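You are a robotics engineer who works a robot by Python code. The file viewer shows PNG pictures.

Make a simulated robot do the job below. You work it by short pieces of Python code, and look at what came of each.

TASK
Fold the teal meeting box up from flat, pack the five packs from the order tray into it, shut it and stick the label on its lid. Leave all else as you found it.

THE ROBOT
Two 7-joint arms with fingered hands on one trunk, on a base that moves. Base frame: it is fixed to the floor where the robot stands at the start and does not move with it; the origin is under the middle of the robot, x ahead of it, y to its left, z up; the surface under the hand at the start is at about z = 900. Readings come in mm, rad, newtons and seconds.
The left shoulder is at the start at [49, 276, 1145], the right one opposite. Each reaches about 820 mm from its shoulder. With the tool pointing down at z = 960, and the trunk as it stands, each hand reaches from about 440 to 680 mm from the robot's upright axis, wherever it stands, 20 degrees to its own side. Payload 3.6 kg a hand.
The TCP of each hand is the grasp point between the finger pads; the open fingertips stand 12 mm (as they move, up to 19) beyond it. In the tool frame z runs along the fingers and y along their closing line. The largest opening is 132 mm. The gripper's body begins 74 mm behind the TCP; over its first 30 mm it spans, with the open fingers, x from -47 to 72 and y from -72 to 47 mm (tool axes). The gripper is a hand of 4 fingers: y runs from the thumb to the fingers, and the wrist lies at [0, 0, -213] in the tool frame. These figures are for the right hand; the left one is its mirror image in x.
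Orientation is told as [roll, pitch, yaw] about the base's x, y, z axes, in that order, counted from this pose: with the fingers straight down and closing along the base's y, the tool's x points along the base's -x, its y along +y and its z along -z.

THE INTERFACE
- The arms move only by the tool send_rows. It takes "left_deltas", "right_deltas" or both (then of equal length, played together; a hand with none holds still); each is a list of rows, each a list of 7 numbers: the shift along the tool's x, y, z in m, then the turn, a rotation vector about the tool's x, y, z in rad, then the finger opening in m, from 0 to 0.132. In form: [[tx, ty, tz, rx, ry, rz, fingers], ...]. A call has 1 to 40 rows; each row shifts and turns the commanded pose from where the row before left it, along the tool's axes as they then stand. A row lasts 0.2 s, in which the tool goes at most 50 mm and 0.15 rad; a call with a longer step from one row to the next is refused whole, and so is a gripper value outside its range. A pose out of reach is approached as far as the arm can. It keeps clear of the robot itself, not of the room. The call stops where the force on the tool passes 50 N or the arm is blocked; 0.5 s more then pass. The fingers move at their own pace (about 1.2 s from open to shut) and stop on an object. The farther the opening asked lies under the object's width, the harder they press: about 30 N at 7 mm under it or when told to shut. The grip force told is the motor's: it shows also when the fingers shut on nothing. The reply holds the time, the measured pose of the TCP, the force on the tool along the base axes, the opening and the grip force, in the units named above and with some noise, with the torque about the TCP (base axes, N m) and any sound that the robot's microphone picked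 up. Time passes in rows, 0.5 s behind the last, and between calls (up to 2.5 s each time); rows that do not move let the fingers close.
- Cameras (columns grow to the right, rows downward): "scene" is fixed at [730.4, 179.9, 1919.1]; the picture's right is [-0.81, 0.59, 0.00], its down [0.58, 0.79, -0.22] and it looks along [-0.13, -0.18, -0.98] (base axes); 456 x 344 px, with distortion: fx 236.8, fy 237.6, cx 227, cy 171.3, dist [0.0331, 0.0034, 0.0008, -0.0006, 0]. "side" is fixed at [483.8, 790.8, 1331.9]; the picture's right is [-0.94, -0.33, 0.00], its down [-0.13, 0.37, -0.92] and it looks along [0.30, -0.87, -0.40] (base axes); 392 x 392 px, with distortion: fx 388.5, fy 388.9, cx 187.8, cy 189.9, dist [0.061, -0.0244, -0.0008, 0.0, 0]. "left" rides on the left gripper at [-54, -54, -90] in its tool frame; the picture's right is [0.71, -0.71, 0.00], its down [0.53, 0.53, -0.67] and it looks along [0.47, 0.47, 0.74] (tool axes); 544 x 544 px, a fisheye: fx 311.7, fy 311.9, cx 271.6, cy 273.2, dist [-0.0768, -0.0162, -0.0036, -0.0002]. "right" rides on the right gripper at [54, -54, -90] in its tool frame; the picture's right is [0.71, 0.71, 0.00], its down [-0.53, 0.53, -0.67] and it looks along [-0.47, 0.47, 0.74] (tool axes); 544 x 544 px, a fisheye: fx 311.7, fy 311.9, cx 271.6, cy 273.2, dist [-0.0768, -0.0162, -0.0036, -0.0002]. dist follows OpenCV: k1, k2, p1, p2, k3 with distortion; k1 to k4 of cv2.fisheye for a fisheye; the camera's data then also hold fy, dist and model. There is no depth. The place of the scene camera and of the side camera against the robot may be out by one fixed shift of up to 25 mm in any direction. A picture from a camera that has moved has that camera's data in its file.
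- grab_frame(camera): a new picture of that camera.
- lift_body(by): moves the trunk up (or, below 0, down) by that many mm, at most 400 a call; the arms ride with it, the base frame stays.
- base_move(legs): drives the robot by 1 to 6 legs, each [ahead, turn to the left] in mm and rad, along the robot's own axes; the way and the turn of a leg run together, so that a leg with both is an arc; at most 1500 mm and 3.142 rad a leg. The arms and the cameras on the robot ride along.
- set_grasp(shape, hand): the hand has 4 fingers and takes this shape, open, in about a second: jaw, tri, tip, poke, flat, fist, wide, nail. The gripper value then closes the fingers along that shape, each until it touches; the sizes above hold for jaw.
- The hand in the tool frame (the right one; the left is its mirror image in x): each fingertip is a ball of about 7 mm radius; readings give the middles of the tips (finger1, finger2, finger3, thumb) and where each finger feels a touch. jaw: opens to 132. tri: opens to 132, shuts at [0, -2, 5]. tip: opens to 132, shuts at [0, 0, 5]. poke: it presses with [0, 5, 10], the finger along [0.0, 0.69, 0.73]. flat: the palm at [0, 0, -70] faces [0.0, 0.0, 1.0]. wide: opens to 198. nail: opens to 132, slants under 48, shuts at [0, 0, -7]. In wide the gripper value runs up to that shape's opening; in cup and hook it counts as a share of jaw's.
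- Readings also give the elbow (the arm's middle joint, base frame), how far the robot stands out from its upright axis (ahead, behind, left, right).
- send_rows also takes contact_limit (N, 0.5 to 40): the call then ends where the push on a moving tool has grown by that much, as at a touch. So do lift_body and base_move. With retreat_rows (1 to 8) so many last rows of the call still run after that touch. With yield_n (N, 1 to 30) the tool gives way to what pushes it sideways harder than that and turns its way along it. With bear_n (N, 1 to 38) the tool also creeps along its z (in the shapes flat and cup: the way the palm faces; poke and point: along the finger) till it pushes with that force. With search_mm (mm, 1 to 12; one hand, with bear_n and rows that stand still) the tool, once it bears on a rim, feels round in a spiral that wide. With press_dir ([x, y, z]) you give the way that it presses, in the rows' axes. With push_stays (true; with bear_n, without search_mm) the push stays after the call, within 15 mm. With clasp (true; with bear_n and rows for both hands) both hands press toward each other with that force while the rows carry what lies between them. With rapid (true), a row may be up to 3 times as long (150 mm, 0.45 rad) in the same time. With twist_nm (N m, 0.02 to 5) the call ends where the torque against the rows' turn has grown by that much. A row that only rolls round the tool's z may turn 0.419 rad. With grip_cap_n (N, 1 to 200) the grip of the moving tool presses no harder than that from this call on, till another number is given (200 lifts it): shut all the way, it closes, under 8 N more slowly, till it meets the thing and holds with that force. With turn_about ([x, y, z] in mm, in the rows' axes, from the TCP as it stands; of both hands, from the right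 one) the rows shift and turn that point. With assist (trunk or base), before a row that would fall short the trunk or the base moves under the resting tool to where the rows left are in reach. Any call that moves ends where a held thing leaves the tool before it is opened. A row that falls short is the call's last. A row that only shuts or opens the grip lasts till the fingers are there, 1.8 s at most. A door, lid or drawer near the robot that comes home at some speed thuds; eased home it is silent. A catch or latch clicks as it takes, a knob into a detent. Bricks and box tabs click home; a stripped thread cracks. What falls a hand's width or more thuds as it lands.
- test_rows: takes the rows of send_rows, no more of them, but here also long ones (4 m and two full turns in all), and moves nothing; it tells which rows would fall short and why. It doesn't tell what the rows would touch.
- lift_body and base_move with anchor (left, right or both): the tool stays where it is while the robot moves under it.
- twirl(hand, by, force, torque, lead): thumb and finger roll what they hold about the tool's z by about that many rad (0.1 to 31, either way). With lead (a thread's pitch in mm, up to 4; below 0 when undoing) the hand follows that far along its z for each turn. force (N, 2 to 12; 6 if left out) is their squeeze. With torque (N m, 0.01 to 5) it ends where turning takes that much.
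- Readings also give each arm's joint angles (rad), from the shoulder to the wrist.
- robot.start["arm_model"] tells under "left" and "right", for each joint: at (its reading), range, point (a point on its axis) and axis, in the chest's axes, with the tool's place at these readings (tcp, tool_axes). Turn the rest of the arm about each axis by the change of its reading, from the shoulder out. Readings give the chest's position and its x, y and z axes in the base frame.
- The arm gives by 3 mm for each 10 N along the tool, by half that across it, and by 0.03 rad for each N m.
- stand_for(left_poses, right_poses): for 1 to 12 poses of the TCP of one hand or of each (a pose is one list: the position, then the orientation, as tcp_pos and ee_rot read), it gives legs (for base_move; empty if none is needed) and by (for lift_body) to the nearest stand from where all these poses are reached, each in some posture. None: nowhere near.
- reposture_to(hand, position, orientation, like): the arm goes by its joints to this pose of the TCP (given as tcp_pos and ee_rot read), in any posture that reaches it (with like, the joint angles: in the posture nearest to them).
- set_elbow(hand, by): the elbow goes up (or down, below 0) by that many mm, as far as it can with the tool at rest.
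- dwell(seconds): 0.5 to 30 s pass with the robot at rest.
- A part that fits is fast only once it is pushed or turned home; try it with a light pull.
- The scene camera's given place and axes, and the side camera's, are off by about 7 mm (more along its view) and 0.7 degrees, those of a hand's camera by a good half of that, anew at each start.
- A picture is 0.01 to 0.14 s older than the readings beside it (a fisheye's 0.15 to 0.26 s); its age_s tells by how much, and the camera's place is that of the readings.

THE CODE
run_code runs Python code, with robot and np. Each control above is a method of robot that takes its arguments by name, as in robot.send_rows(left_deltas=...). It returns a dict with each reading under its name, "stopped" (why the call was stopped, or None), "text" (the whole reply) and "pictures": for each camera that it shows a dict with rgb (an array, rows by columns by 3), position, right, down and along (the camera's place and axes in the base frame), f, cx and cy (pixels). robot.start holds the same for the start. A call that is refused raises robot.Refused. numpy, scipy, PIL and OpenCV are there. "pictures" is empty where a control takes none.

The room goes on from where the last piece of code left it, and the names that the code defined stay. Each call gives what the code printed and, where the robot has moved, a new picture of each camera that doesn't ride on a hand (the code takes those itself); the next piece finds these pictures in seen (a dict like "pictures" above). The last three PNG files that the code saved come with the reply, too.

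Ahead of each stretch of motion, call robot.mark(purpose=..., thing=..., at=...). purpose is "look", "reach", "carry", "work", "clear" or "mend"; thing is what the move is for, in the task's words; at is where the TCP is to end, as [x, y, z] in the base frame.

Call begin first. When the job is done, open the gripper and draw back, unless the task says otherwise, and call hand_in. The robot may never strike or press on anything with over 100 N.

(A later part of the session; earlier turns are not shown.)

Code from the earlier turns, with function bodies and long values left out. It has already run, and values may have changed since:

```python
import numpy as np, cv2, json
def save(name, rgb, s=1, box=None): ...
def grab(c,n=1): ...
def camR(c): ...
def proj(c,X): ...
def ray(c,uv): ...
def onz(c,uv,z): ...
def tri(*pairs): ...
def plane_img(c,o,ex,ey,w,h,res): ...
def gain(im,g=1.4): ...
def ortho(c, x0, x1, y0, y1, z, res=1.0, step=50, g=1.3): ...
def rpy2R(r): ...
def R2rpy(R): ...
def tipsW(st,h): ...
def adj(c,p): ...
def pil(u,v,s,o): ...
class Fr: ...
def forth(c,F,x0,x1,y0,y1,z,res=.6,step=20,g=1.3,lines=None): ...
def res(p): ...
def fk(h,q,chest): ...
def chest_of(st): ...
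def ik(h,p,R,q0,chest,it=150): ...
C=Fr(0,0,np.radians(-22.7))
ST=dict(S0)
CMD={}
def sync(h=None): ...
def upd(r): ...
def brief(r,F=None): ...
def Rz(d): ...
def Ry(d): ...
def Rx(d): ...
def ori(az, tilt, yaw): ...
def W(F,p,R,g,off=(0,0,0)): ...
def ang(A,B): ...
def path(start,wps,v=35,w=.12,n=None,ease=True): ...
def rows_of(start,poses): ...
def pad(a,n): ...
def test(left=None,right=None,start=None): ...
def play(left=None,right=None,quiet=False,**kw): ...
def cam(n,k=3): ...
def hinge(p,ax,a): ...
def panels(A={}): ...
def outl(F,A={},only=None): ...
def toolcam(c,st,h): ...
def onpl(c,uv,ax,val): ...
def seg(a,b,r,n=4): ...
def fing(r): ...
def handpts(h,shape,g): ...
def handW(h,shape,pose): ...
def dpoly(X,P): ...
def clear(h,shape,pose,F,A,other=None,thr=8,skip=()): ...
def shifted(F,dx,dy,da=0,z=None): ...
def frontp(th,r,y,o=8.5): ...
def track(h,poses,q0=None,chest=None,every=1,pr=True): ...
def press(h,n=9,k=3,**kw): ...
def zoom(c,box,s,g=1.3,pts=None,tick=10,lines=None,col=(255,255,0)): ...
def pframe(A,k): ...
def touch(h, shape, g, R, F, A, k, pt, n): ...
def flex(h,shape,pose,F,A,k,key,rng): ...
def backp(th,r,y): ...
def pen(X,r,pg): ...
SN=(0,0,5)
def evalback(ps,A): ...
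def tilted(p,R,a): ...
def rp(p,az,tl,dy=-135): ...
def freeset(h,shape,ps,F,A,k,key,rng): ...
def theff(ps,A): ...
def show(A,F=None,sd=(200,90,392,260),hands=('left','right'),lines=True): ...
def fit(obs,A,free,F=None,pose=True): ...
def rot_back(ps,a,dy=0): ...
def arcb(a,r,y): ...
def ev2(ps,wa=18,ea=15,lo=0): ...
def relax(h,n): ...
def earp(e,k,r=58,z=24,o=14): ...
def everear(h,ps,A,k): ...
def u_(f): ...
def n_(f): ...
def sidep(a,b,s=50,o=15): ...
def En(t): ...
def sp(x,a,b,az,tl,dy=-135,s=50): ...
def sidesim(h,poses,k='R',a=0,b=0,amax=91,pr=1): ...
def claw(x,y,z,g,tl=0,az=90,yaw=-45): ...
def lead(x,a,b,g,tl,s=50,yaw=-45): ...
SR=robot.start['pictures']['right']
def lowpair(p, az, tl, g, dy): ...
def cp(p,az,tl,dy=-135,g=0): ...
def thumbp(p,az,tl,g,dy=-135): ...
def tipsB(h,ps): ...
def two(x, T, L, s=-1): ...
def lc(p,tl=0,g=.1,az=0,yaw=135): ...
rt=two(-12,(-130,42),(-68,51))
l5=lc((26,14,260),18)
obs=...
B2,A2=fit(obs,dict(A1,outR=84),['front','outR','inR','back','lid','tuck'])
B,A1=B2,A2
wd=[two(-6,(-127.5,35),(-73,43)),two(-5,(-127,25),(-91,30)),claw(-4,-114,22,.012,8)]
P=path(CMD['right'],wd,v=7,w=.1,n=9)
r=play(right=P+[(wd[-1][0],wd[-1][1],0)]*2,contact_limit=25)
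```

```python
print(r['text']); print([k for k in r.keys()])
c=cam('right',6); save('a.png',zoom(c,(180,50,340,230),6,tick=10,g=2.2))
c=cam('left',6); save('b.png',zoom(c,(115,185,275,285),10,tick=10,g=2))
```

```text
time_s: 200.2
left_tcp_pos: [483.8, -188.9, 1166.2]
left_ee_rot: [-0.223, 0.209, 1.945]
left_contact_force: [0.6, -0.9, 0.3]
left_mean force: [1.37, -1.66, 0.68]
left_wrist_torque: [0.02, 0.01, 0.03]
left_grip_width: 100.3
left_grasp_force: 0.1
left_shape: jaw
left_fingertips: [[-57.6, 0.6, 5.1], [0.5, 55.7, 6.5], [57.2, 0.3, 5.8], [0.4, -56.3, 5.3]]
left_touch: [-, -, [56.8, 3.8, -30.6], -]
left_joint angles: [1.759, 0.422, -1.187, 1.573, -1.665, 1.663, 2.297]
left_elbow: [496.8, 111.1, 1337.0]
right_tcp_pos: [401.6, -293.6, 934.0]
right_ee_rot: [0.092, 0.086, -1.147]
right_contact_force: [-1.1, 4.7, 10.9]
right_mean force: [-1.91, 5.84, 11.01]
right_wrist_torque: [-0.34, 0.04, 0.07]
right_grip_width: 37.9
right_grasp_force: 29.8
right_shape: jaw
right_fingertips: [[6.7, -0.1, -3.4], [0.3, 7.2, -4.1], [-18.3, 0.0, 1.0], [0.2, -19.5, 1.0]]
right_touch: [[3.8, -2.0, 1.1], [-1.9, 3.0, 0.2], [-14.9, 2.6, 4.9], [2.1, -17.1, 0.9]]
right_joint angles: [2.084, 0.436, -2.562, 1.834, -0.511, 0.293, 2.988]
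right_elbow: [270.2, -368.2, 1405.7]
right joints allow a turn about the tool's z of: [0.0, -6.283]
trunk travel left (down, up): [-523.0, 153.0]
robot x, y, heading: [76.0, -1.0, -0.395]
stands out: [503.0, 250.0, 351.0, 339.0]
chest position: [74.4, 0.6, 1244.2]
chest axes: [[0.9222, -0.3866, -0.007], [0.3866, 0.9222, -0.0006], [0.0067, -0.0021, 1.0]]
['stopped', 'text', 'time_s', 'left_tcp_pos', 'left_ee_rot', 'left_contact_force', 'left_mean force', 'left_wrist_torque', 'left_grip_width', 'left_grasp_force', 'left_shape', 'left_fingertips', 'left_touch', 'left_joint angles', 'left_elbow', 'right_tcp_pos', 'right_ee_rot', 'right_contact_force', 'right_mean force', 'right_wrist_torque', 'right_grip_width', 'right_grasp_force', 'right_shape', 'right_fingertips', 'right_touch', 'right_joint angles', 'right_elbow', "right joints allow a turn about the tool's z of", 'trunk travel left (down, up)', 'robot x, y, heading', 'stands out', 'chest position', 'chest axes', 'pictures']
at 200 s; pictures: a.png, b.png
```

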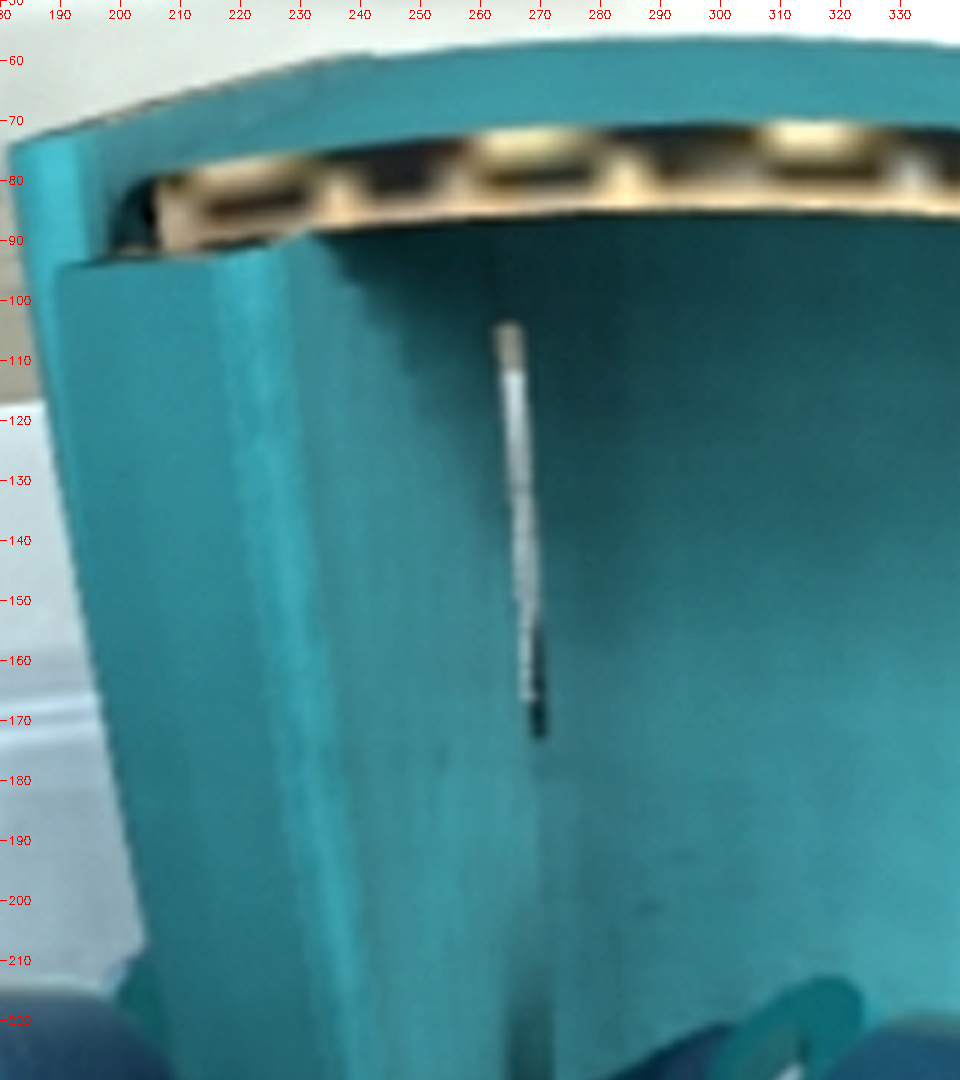

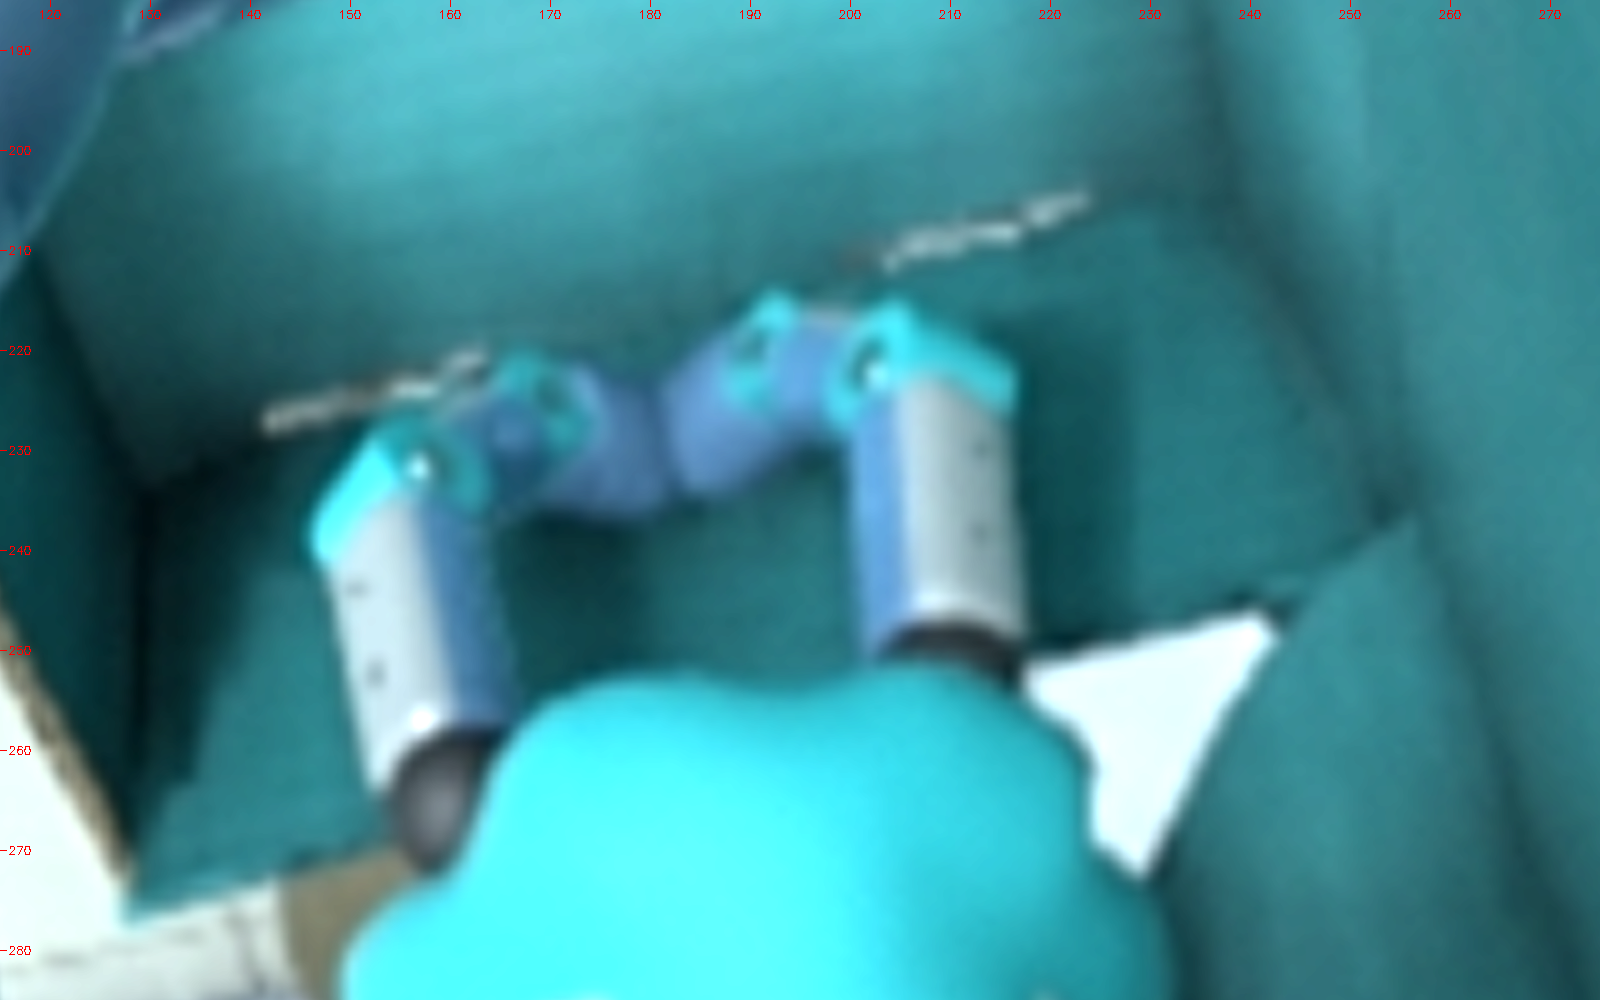

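```python
def snd(r): 
    o=[l for l in r['text'].split('\n') if any(w in l.lower() for w in('sound','click','thud','heard'))]
    if o: print('SOUND',o)
l6=[lc((70,16,268),18),lc((82,22,305),18)]
robot.mark(purpose='clear',thing='lid of the meeting box',at=[float(x) for x in l6[-1][0]])
p0,R0,g0=CMD['right']
ro=(p0+C.R@np.array([0,0,4.]),R0,.05)
r=play(left=path(CMD['left'],l6,v=25),right=[CMD['right']]*3+[(p0+[0,0,2],R0,.03),(ro[0],R0,.042),ro]); snd(r)
print(B.l(tipsW(ST,'right')).round().tolist())
A1.update(lid=0)
show(A1,B,sd=(200,50,392,260))
```

```text
t 202.3 stopped: None
left pos [ 568.7   21.1 1208.9] err [ 2.6 -0.1 -2.9] rerr [ 0.005  0.009 -0.004] F [ 0.3 -0.1 -0.1] w 100.2 0.0 q [ 1.82  0.42 -1.16  1.34 -1.64  1.68  2.09] elb [ 411.  286. 1355.]
right pos [ 484.4 -118.4  935.2] err [-0.3 -1.   2.2] rerr [-0.005  0.004  0.005] F [ 1.1  0.  -0.3] w 51.2 0.1 q [ 2.08  0.45 -2.56  1.84 -0.51  0.3   2.98] elb [ 390. -239. 1406.]
  > right_touch: [-, [-3.5, 31.5, 8.1], -, -]
  > left joints allow a turn about the tool's z of: [5.061, -0.873]
  > right joints allow a turn about the tool's z of: [0.0, -6.283]
[[-27.0, -93.0, 31.0], [20.0, -90.0, 31.0], [18.0, -138.0, 25.0], [-27.0, -138.0, 25.0]]
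at 202 s; pictures: scene, side, a.png, b.png, c.png
```

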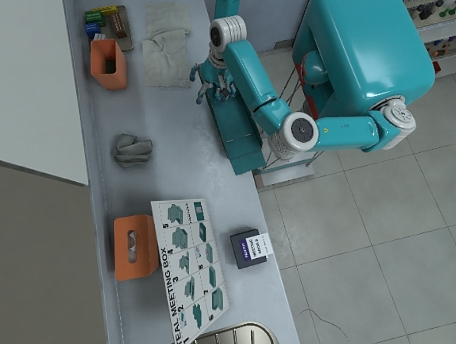

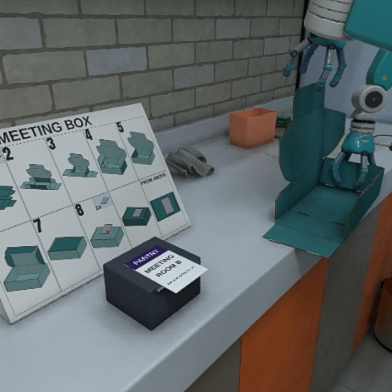

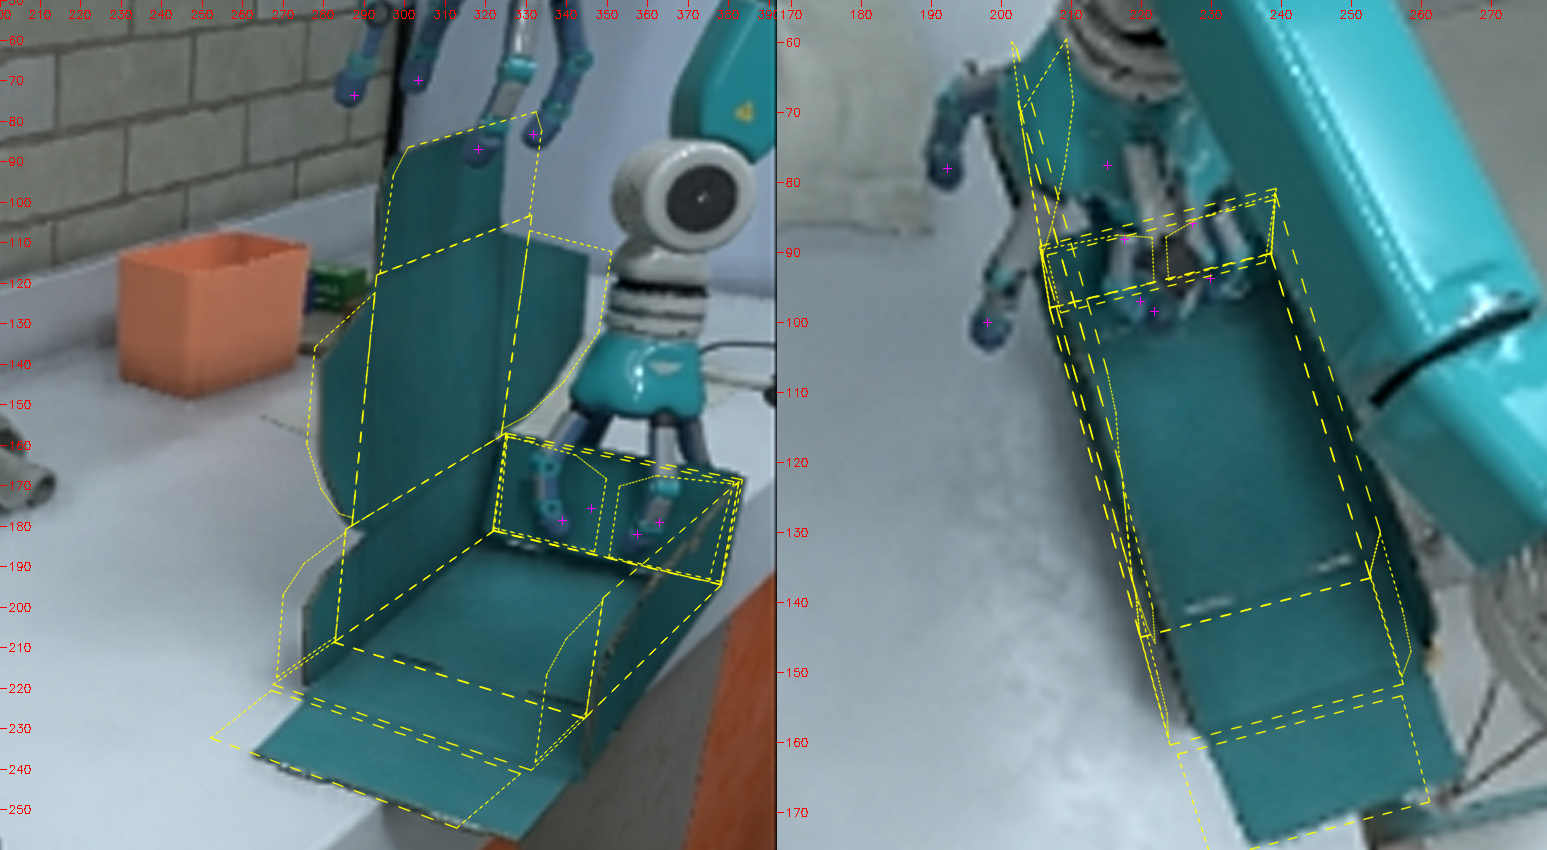

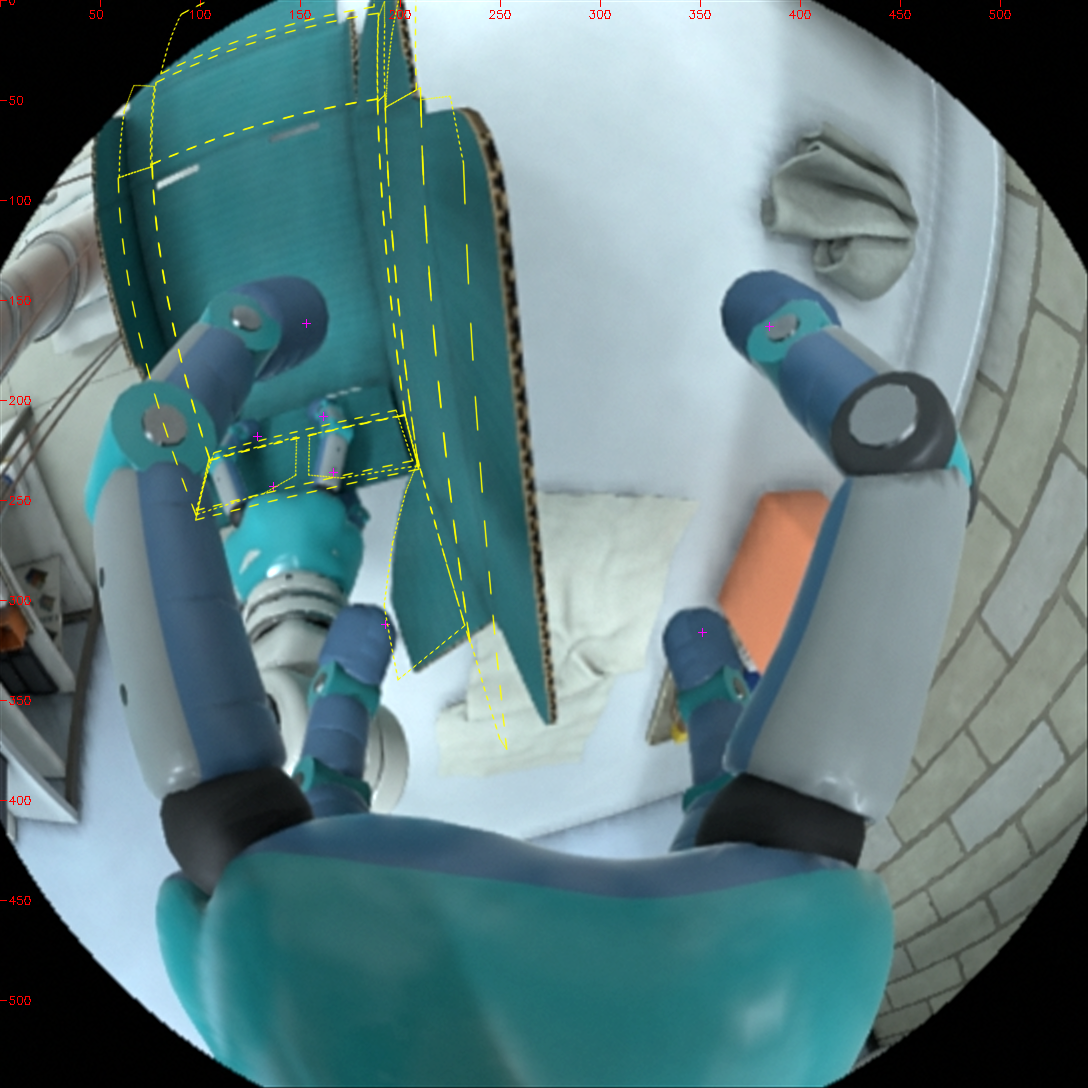

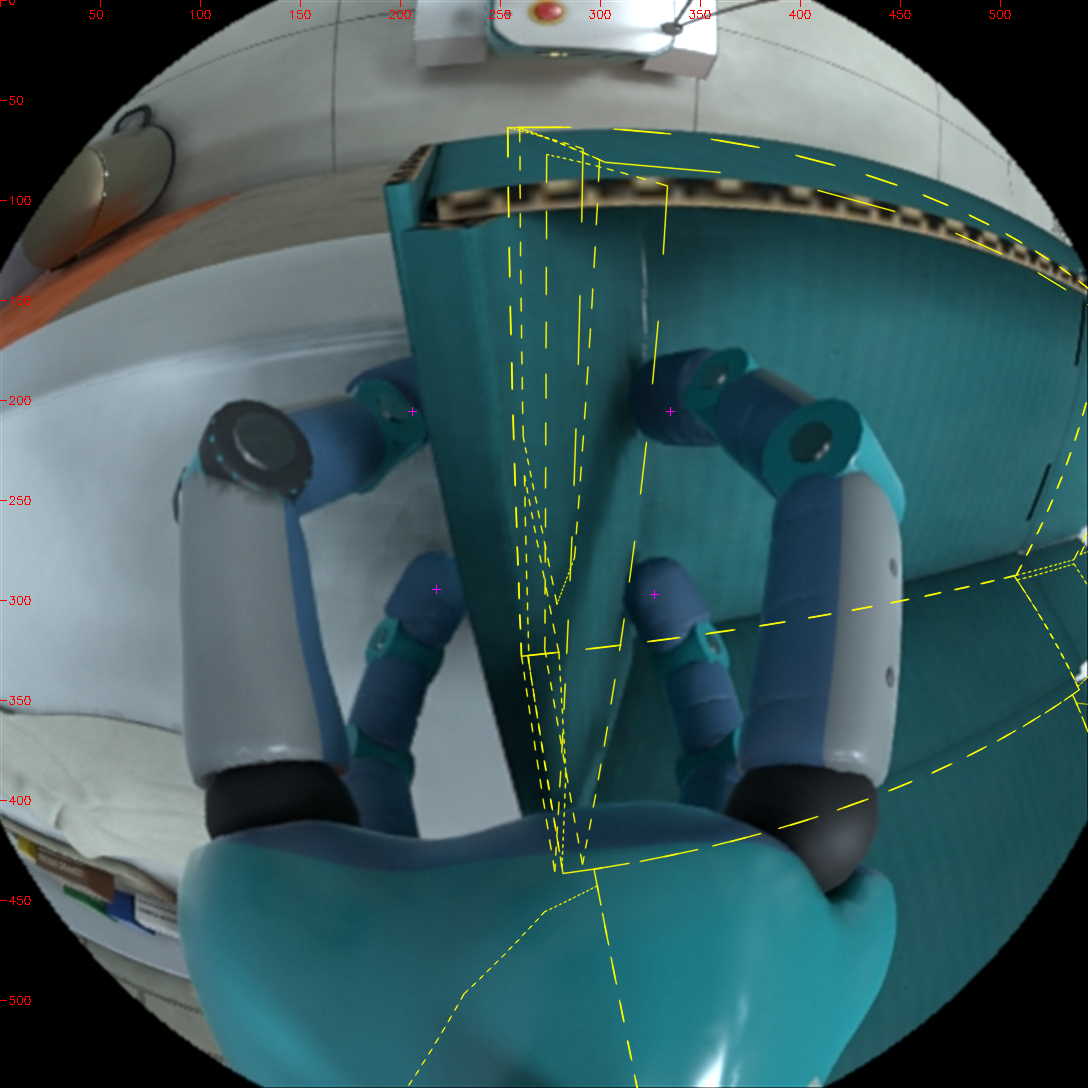

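```python
obs=[('r',440,208,'front',0),('r',800,203,'front',(0,3)),('r',428,147,'floor',0),('r',700,130,'floor',(0,3)),('r',640,300,'inR',(2,3)),('r',600,750,'inR',(1,2)),('r',400,185,'outR',3),('r',460,580,'outR',(2,3)),('r',800,600,'floor',(1,2)),
('d',250,753,'inL',2),('d',522,840,'inL',3),('d',362,531,'back',2),('s',1252,842,'inL',2),('s',1464,770,'inL',3),('l',372,300,'floor',(1,2)),('l',503,200,'tuck',(2,3)),('l',552,720,'tuck',2),('l',424,98,'lid',2)]
B2,A2=fit(obs,dict(A1,outR=87,inR=155,lid=-2),['front','outR','inR','back','lid','tuck'])
show(A2,B2,sd=(200,50,392,260))
```

```text
shift [-7.4 -8.3  4.1] {'front': 93.3, 'outR': 88.8, 'inR': 156.3, 'back': 84.9, 'lid': 1.4, 'tuck': 1.8} C [478.9 -11.1 902. ] 5.4
res [[-0.1, 0.2], [0.1, 0.0], [1.6, -1.8], [0.9, 0.0], [0.4, 0.0], [-0.9, 0.0], [-1.0, -0.8], [-0.4, 0.0], [-2.7, 0.0], [2.8, -0.9], [-0.2, -1.8], [-0.1, 0.3], [-0.1, -0.0], [-0.2, -0.3], [-6.2, 0.0], [0.6, 0.0], [2.0, 5.4], [-0.1, -1.5]]
at 202 s; pictures: a.png, b.png, c.png
```

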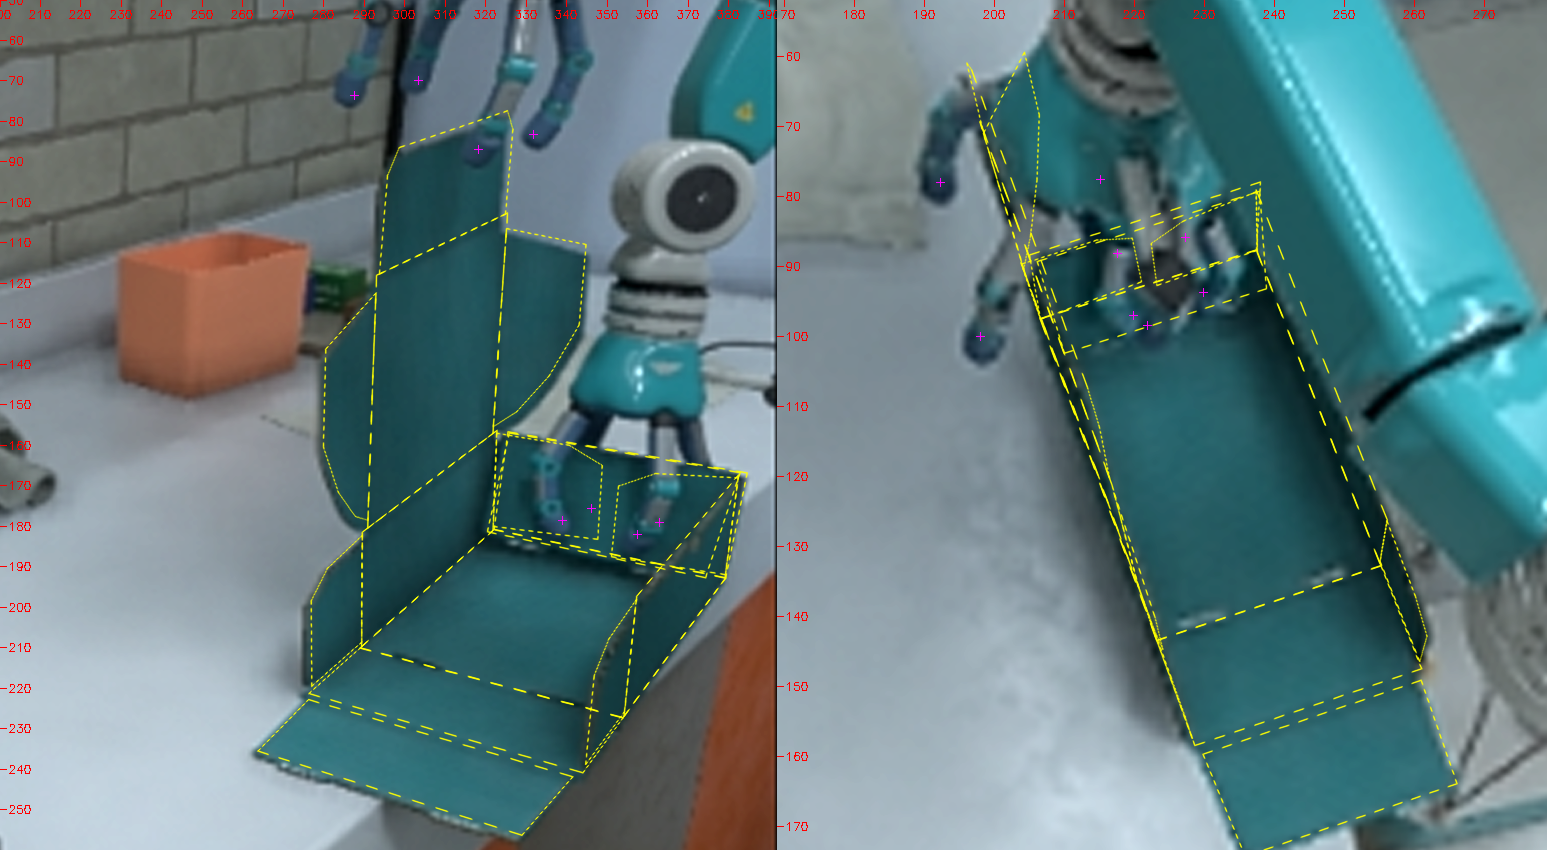

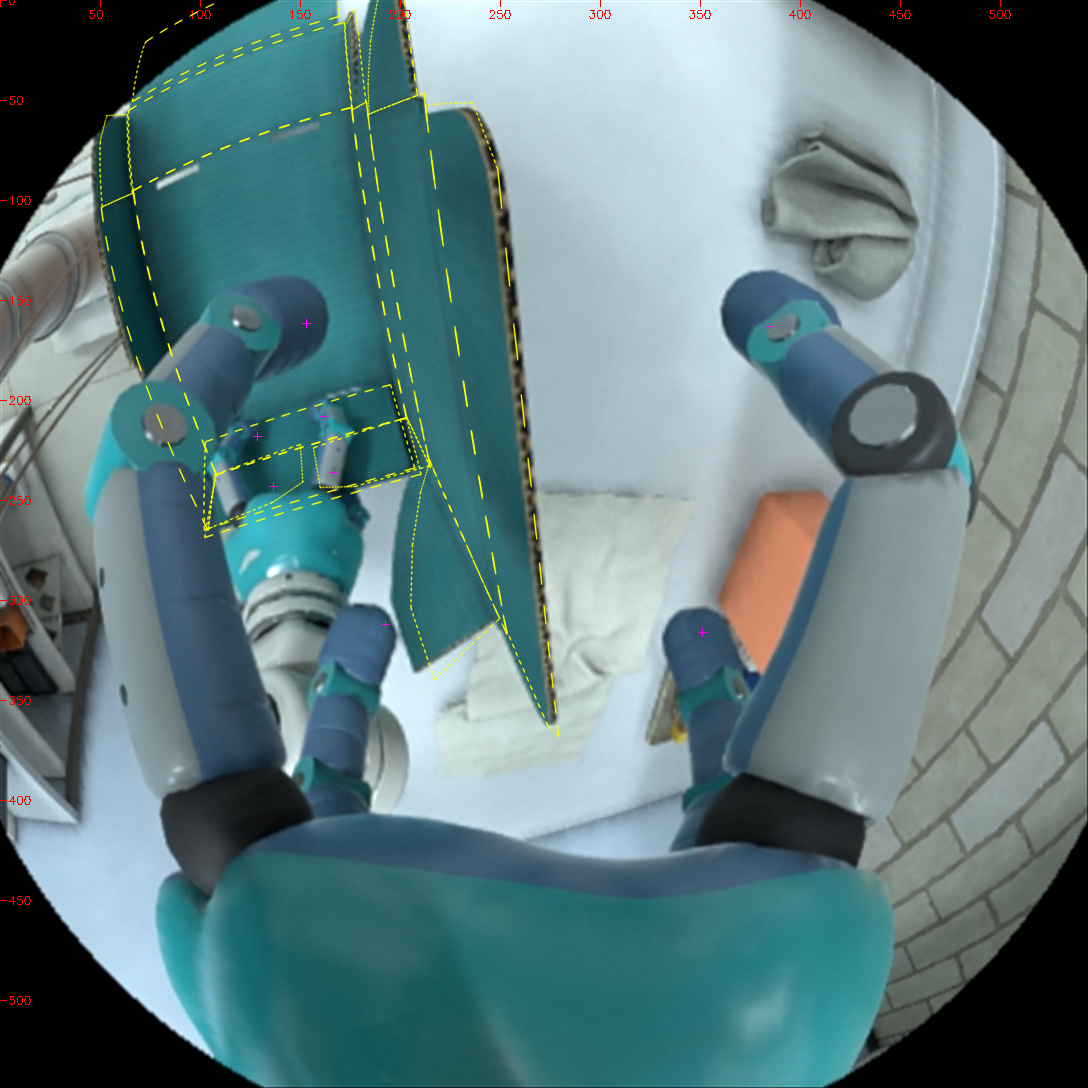

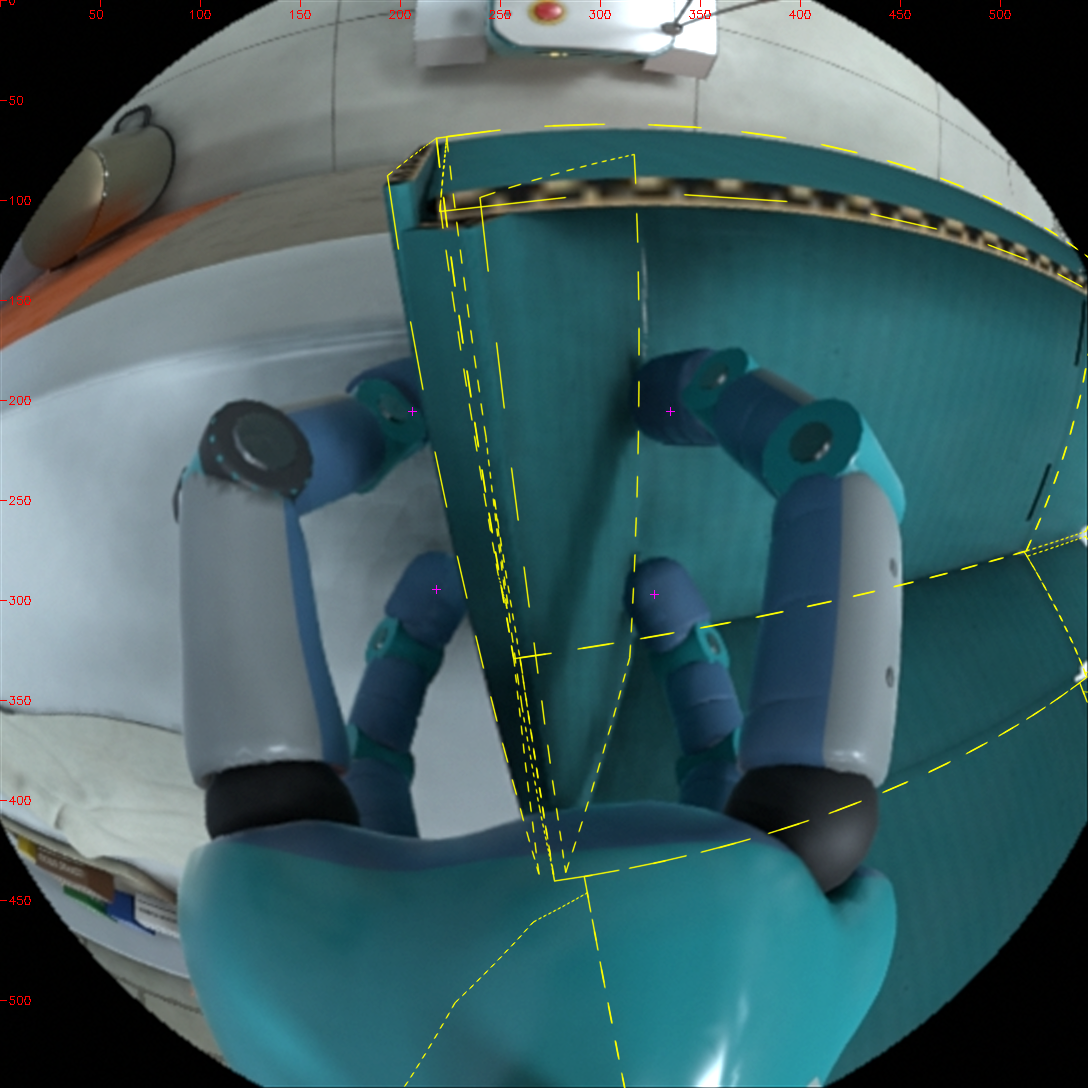

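```python
B,A1=B2,A2; A1.update(back=87,lid=0,wR=42)
def lp(p,az,tl,yaw,g=0): return W(B,p,ori(az,tl,yaw),g,SN)
def trail(x,y,z,tl,g):
    hs=(g*500+7)/np.sqrt(2); t=np.radians(tl)
    return claw(x,y+hs*np.cos(t),z+hs*np.sin(t),g,tl)
A=dict(A1,outR=90,inR=180)
for rx,rtl,rg in((-10,25,0),(-15,30,.02)):
  R_=trail(rx,-112.3,82,rtl,rg); print('R',rx,rtl,rg,clear('right','jaw',R_,B,A,thr=10))
  for x0,z0,tl,yaw in((15,26,48,135),(15,32,55,160),(15,28,58,180),(-5,28,58,90),(10,22,65,-45)):
    L_=lp((x0,-98,z0),-90,tl,yaw)
    print('  ',x0,z0,tl,yaw,clear('left','jaw',L_,B,A,other=('right','jaw',R_),thr=12))
for x0,z0,tl,yaw in((15,26,48,135),(15,32,55,160),(-5,28,58,90)):
    L_=lp((x0,-98,z0),-90,tl,yaw)
    P=path(CMD['left'],[lp((20,30,290),-45,20,135,.06),lp((5,0,160),-90,40,yaw,0),L_]); test(left=P); track('left',P,every=99)
```

```text
R -10 25 0 {'outR': (2, 'tip2'), 'inR': (1, 'tip3'), 'wR': (9, 'body')}
   15 26 48 135 {'floor': (11, 'cam'), 'efR': (12, 'tip1'), 'ebR': (6, 'tip1'), 'outR': (8, 'tip1'), 'inR': (1, 'tip1'), 'hand': (14, 'f1', 'tip1')}
   15 32 55 160 {'floor': (7, 'cam'), 'ebR': (6, 'tip1'), 'outR': (8, 'tip1'), 'inR': (1, 'tip1'), 'counter': (11, 'cam'), 'hand': (11, 'f1', 'tip1')}
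   15 28 58 180 {'floor': (11, 'cam'), 'front': (9, 'cam'), 'ebR': (6, 'tip1'), 'outR': (8, 'tip1'), 'inR': (1, 'tip1'), 'hand': (19, 'f1', 'tip1')}
   -5 28 58 90 {'floor': (11, 'cam'), 'back': (2, 'cam'), 'efR': (6, 'tip2'), 'ebR': (10, 'tip2'), 'outR': (8, 'tip2'), 'inR': (1, 'tip2'), 'hand': (12, 'f2', 'tip1')}
   10 22 65 -45 {'floor': (9, 'tip1'), 'efR': (10, 'tip3'), 'ebR': (8, 'tip0'), 'outR': (10, 'tip0'), 'inR': (3, 'tip0'), 'hand': (29, 'f3', 'tip1')}
R -15 30 0.02 {'outR': (2, 'tip2'), 'inR': (1, 'tip3')}
   15 26 48 135 {'floor': (11, 'cam'), 'efR': (12, 'tip1'), 'ebR': (6, 'tip1'), 'outR': (8, 'tip1'), 'inR': (1, 'tip1'), 'hand': (11, 'f1', 'tip1')}
   15 32 55 160 {'floor': (7, 'cam'), 'ebR': (6, 'tip1'), 'outR': (8, 'tip1'), 'inR': (1, 'tip1'), 'counter': (11, 'cam'), 'hand': (8, 'f1', 'tip1')}
   15 28 58 180 {'floor': (11, 'cam'), 'front': (9, 'cam'), 'ebR': (6, 'tip1'), 'outR': (8, 'tip1'), 'inR': (1, 'tip1'), 'hand': (16, 'f1', 'tip1')}
   -5 28 58 90 {'floor': (11, 'cam'), 'back': (2, 'cam'), 'efR': (6, 'tip2'), 'ebR': (10, 'tip2'), 'outR': (8, 'tip2'), 'inR': (1, 'tip2'), 'hand': (10, 'f2', 'tip1')}
   10 22 65 -45 {'floor': (9, 'tip1'), 'efR': (10, 'tip3'), 'ebR': (8, 'tip0'), 'outR': (10, 'tip0'), 'inR': (3, 'tip0'), 'hand': (28, 'cam', 'f1')}
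TEST 14 every row is in reach
left fingertips at the last pose, as now bent (base frame): [[393.0, -254.0, 897.0], [378.0, -307.0, 956.0], [454.0, -330.0, 956.0], [470.0, -278.0, 897.0]]
0 [ 550.   22. 1211.] [ 1.85  0.48 -1.21  1.45 -1.57  1.61  2.19] marg 0.39 j6 err 0 0.00 sw 488 elb [ 407.  303. 1367.]
13 [ 503. -104.  931.] [ 1.16  0.32 -1.36  1.42 -1.76  0.58  2.1 ] marg 0.72 j2 err 0 0.00 sw 492 elb [ 395.  322. 1133.]
TEST 15 every row is in reach
left fingertips at the last pose, as now bent (base frame): [[376.0, -265.0, 917.0], [396.0, -316.0, 975.0], [471.0, -319.0, 948.0], [451.0, -268.0, 889.0]]
0 [ 549.   22. 1210.] [ 1.84  0.48 -1.2   1.45 -1.57  1.61  2.18] marg 0.40 j6 err 0 0.00 sw 487 elb [ 407.  304. 1366.]
14 [ 503. -103.  937.] [ 1.07  0.34 -1.31  1.44 -1.71  0.49  2.42] marg 0.59 j7 err 0 0.00 sw 489 elb [ 385.  336. 1114.]
TEST 16 every row is in reach
left fingertips at the last pose, as now bent (base frame): [[413.0, -257.0, 881.0], [351.0, -270.0, 929.0], [396.0, -315.0, 977.0], [459.0, -303.0, 929.0]]
0 [ 549.   22. 1210.] [ 1.84  0.48 -1.2   1.45 -1.57  1.61  2.2 ] marg 0.40 j6 err 0 0.00 sw 487 elb [ 408.  305. 1366.]
15 [ 483. -105.  933.] [ 1.06  0.36 -1.36  1.51 -1.79  0.4   1.27] marg 0.77 j2 err 0 0.00 sw 477 elb [ 382.  344. 1109.]
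at 202 s; pictures: scene, side
```

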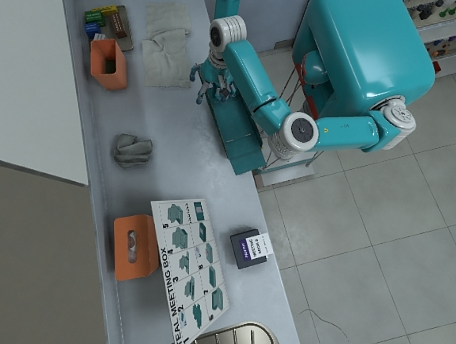

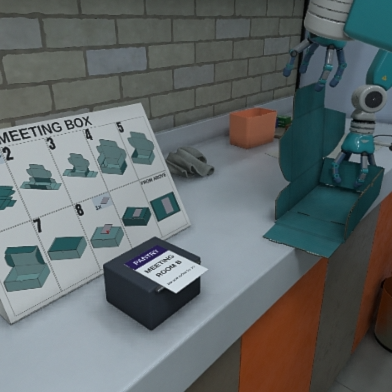

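```python
c0=B.l(CMD['right'][0]+CMD['right'][1]@np.array(SN)); print(c0)
wr=[W(B,(c0[0]-2,c0[1]-2,62),ori(90,9,-48),.052,SN),claw(-10,-110,100,.04,14),trail(-12,-114.5,90,25,0)]
wl=[lp((15,32,290),-45,20,135,.07),lp((0,10,190),-80,36,135,.01),lp((6,-35,70),-84,47,141),lp((9,-66,28),-84,48,141)]
PR=path(CMD['right'],wr,v=20,n=9); PL=path(CMD['left'],wl,v=32)
PRp=pad(PR,len(PL))
for i,(a,b) in enumerate(zip(PL,PRp)):
    c_=clear('left','jaw',a,B,A1,other=('right','jaw',b),thr=8); c2=clear('right','jaw',b,B,A1,thr=3)
    if c_ or c2: print(i,c_,c2)
r=test(left=PL,right=PR)
if 'every row' in r['text']:
    robot.mark(purpose='reach',thing='right wall of the meeting box, top fold and inner panel',at=[float(x) for x in wr[-1][0]])
    r=play(left=PL,right=PR); snd(r)
    show(A1,B,sd=(200,50,392,260))
```

```text
[  -4.235 -105.676   26.   ]
0 {} {'efR': (3, 'tip3'), 'outR': (0, 'tip3'), 'inR': (1, 'tip1')}
1 {} {'outR': (1, 'tip3')}
2 {} {'outR': (2, 'tip3')}
3 {} {'outR': (2, 'tip3')}
TEST 14 every row is in reach
left fingertips at the last pose, as now bent (base frame): [[393.0, -225.0, 899.0], [383.0, -279.0, 958.0], [462.0, -295.0, 959.0], [472.0, -241.0, 899.0]]
right fingertips at the last pose, as now bent (base frame): [[378.0, -271.0, 1004.0], [422.0, -283.0, 1004.0], [409.0, -323.0, 986.0], [365.0, -309.0, 985.0]]
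t 205.9 stopped: None
left pos [493.1 -70.9 931.6] err [-0.3  1.4 -1.7] rerr [ 0.008  0.008 -0.005] F [-0.8 -0.1 -0.2] w 0.4 29.4 q [ 0.97  0.38 -1.18  1.61 -2.06  0.75  2.28] elb [ 367.  357. 1092.]
right pos [ 478.2 -123.7 1000.1] err [0.6 0.2 1.5] rerr [-0.008  0.001  0.004] F [-0.1 -0.1 -0.7] w 0.0 29.8 q [ 2.03  0.85 -2.39  1.94 -0.45  0.4   2.64] elb [ 367. -356. 1414.]
  > left joints allow a turn about the tool's z of: [6.283, -1.222]
  > right joints allow a turn about the tool's z of: [0.698, -6.283]
at 206 s; pictures: scene, side, a.png, b.png, c.png
```

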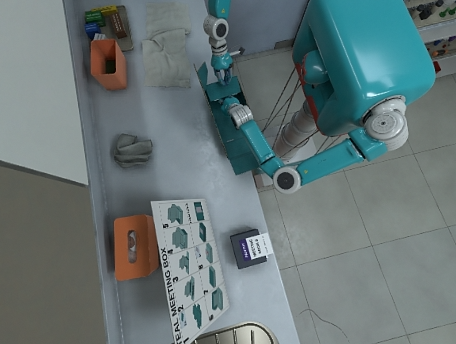

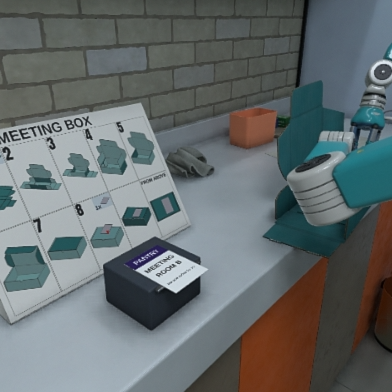

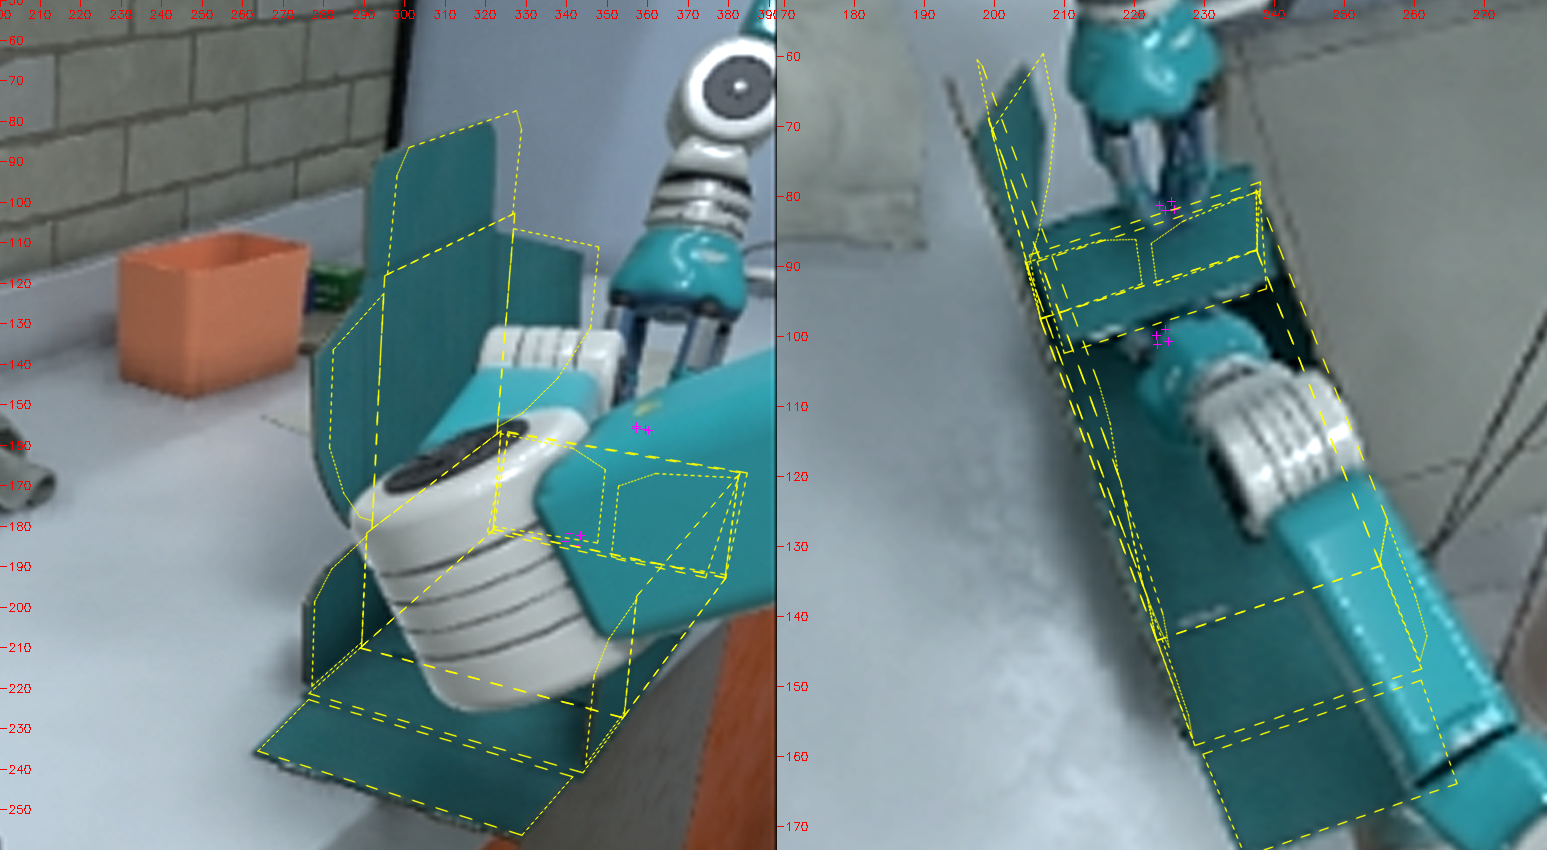

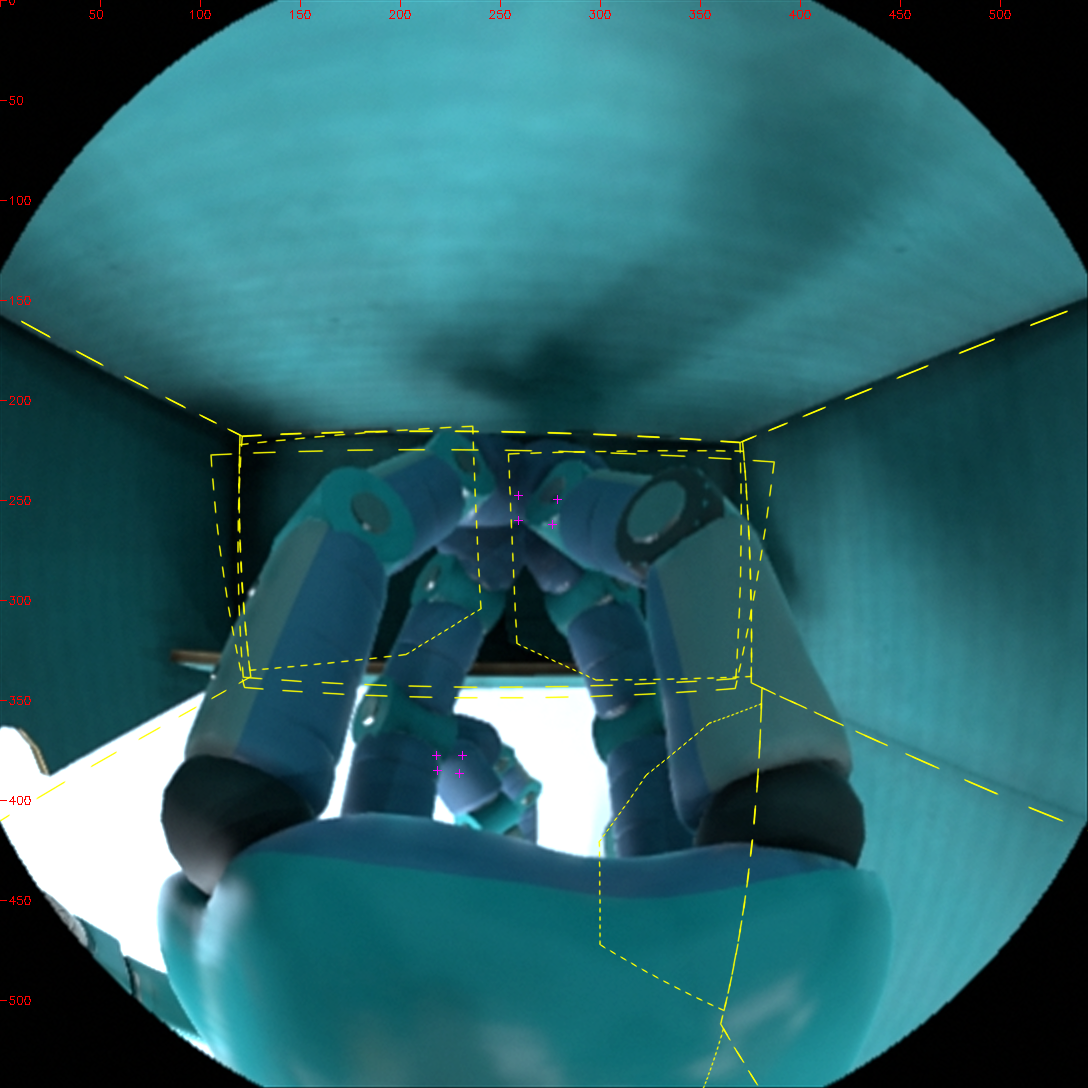

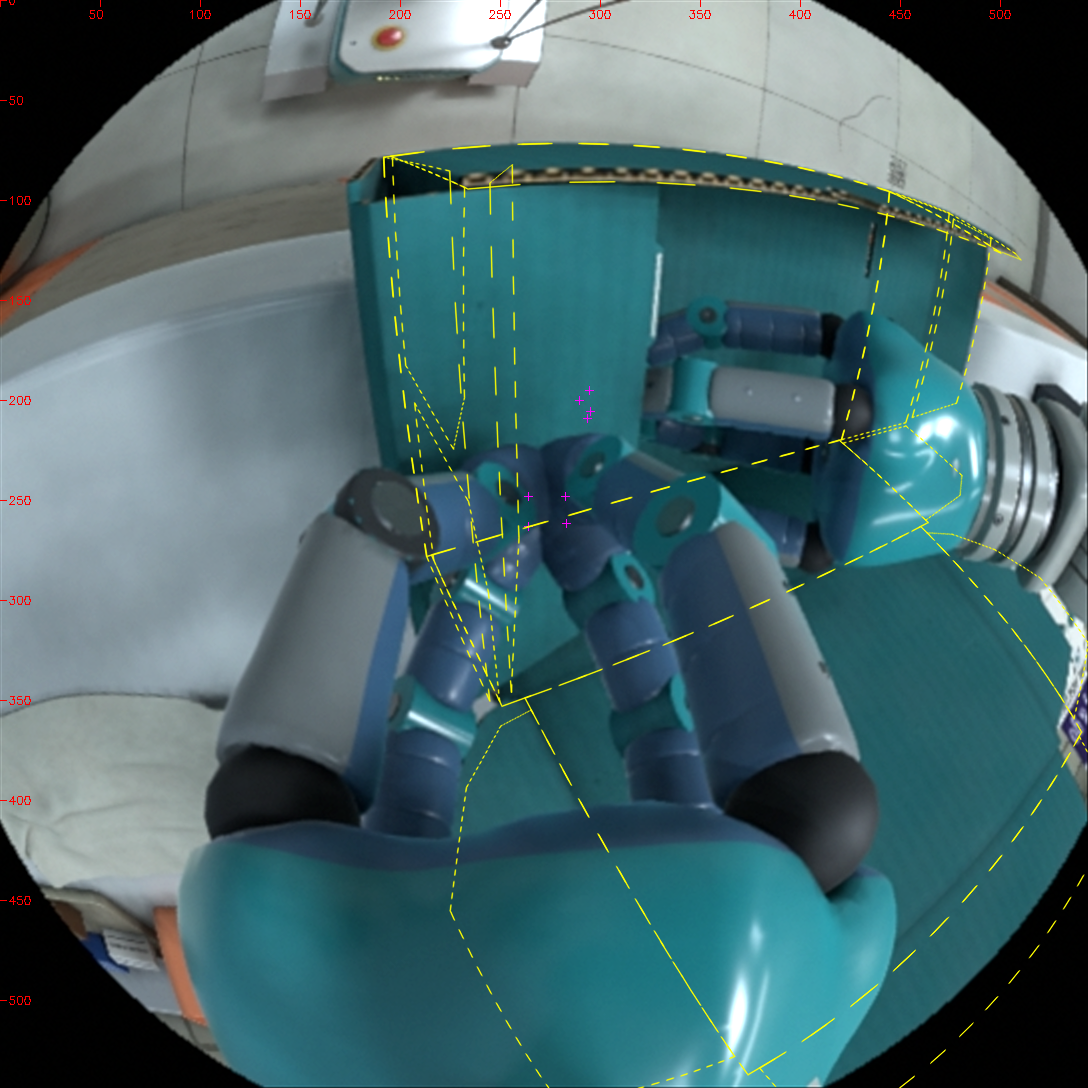

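```python
c=cam('right',8); save('a.png',np.hstack([zoom(c,(305,90,355,190),11,tick=10,g=1.3),zoom(c,(165,70,255,170),11,tick=10,g=1.6)]))
c=cam('left',8); save('b.png',np.vstack([zoom(c,(70,195,410,360),5,tick=20,g=5),zoom(c,(70,195,410,360),5,tick=20,g=1.5)]))
save('c.png',zoom(SR,(115,125,315,315),6,tick=10,g=1.))
```

```text
at 206 s; pictures: a.png, b.png, c.png
```

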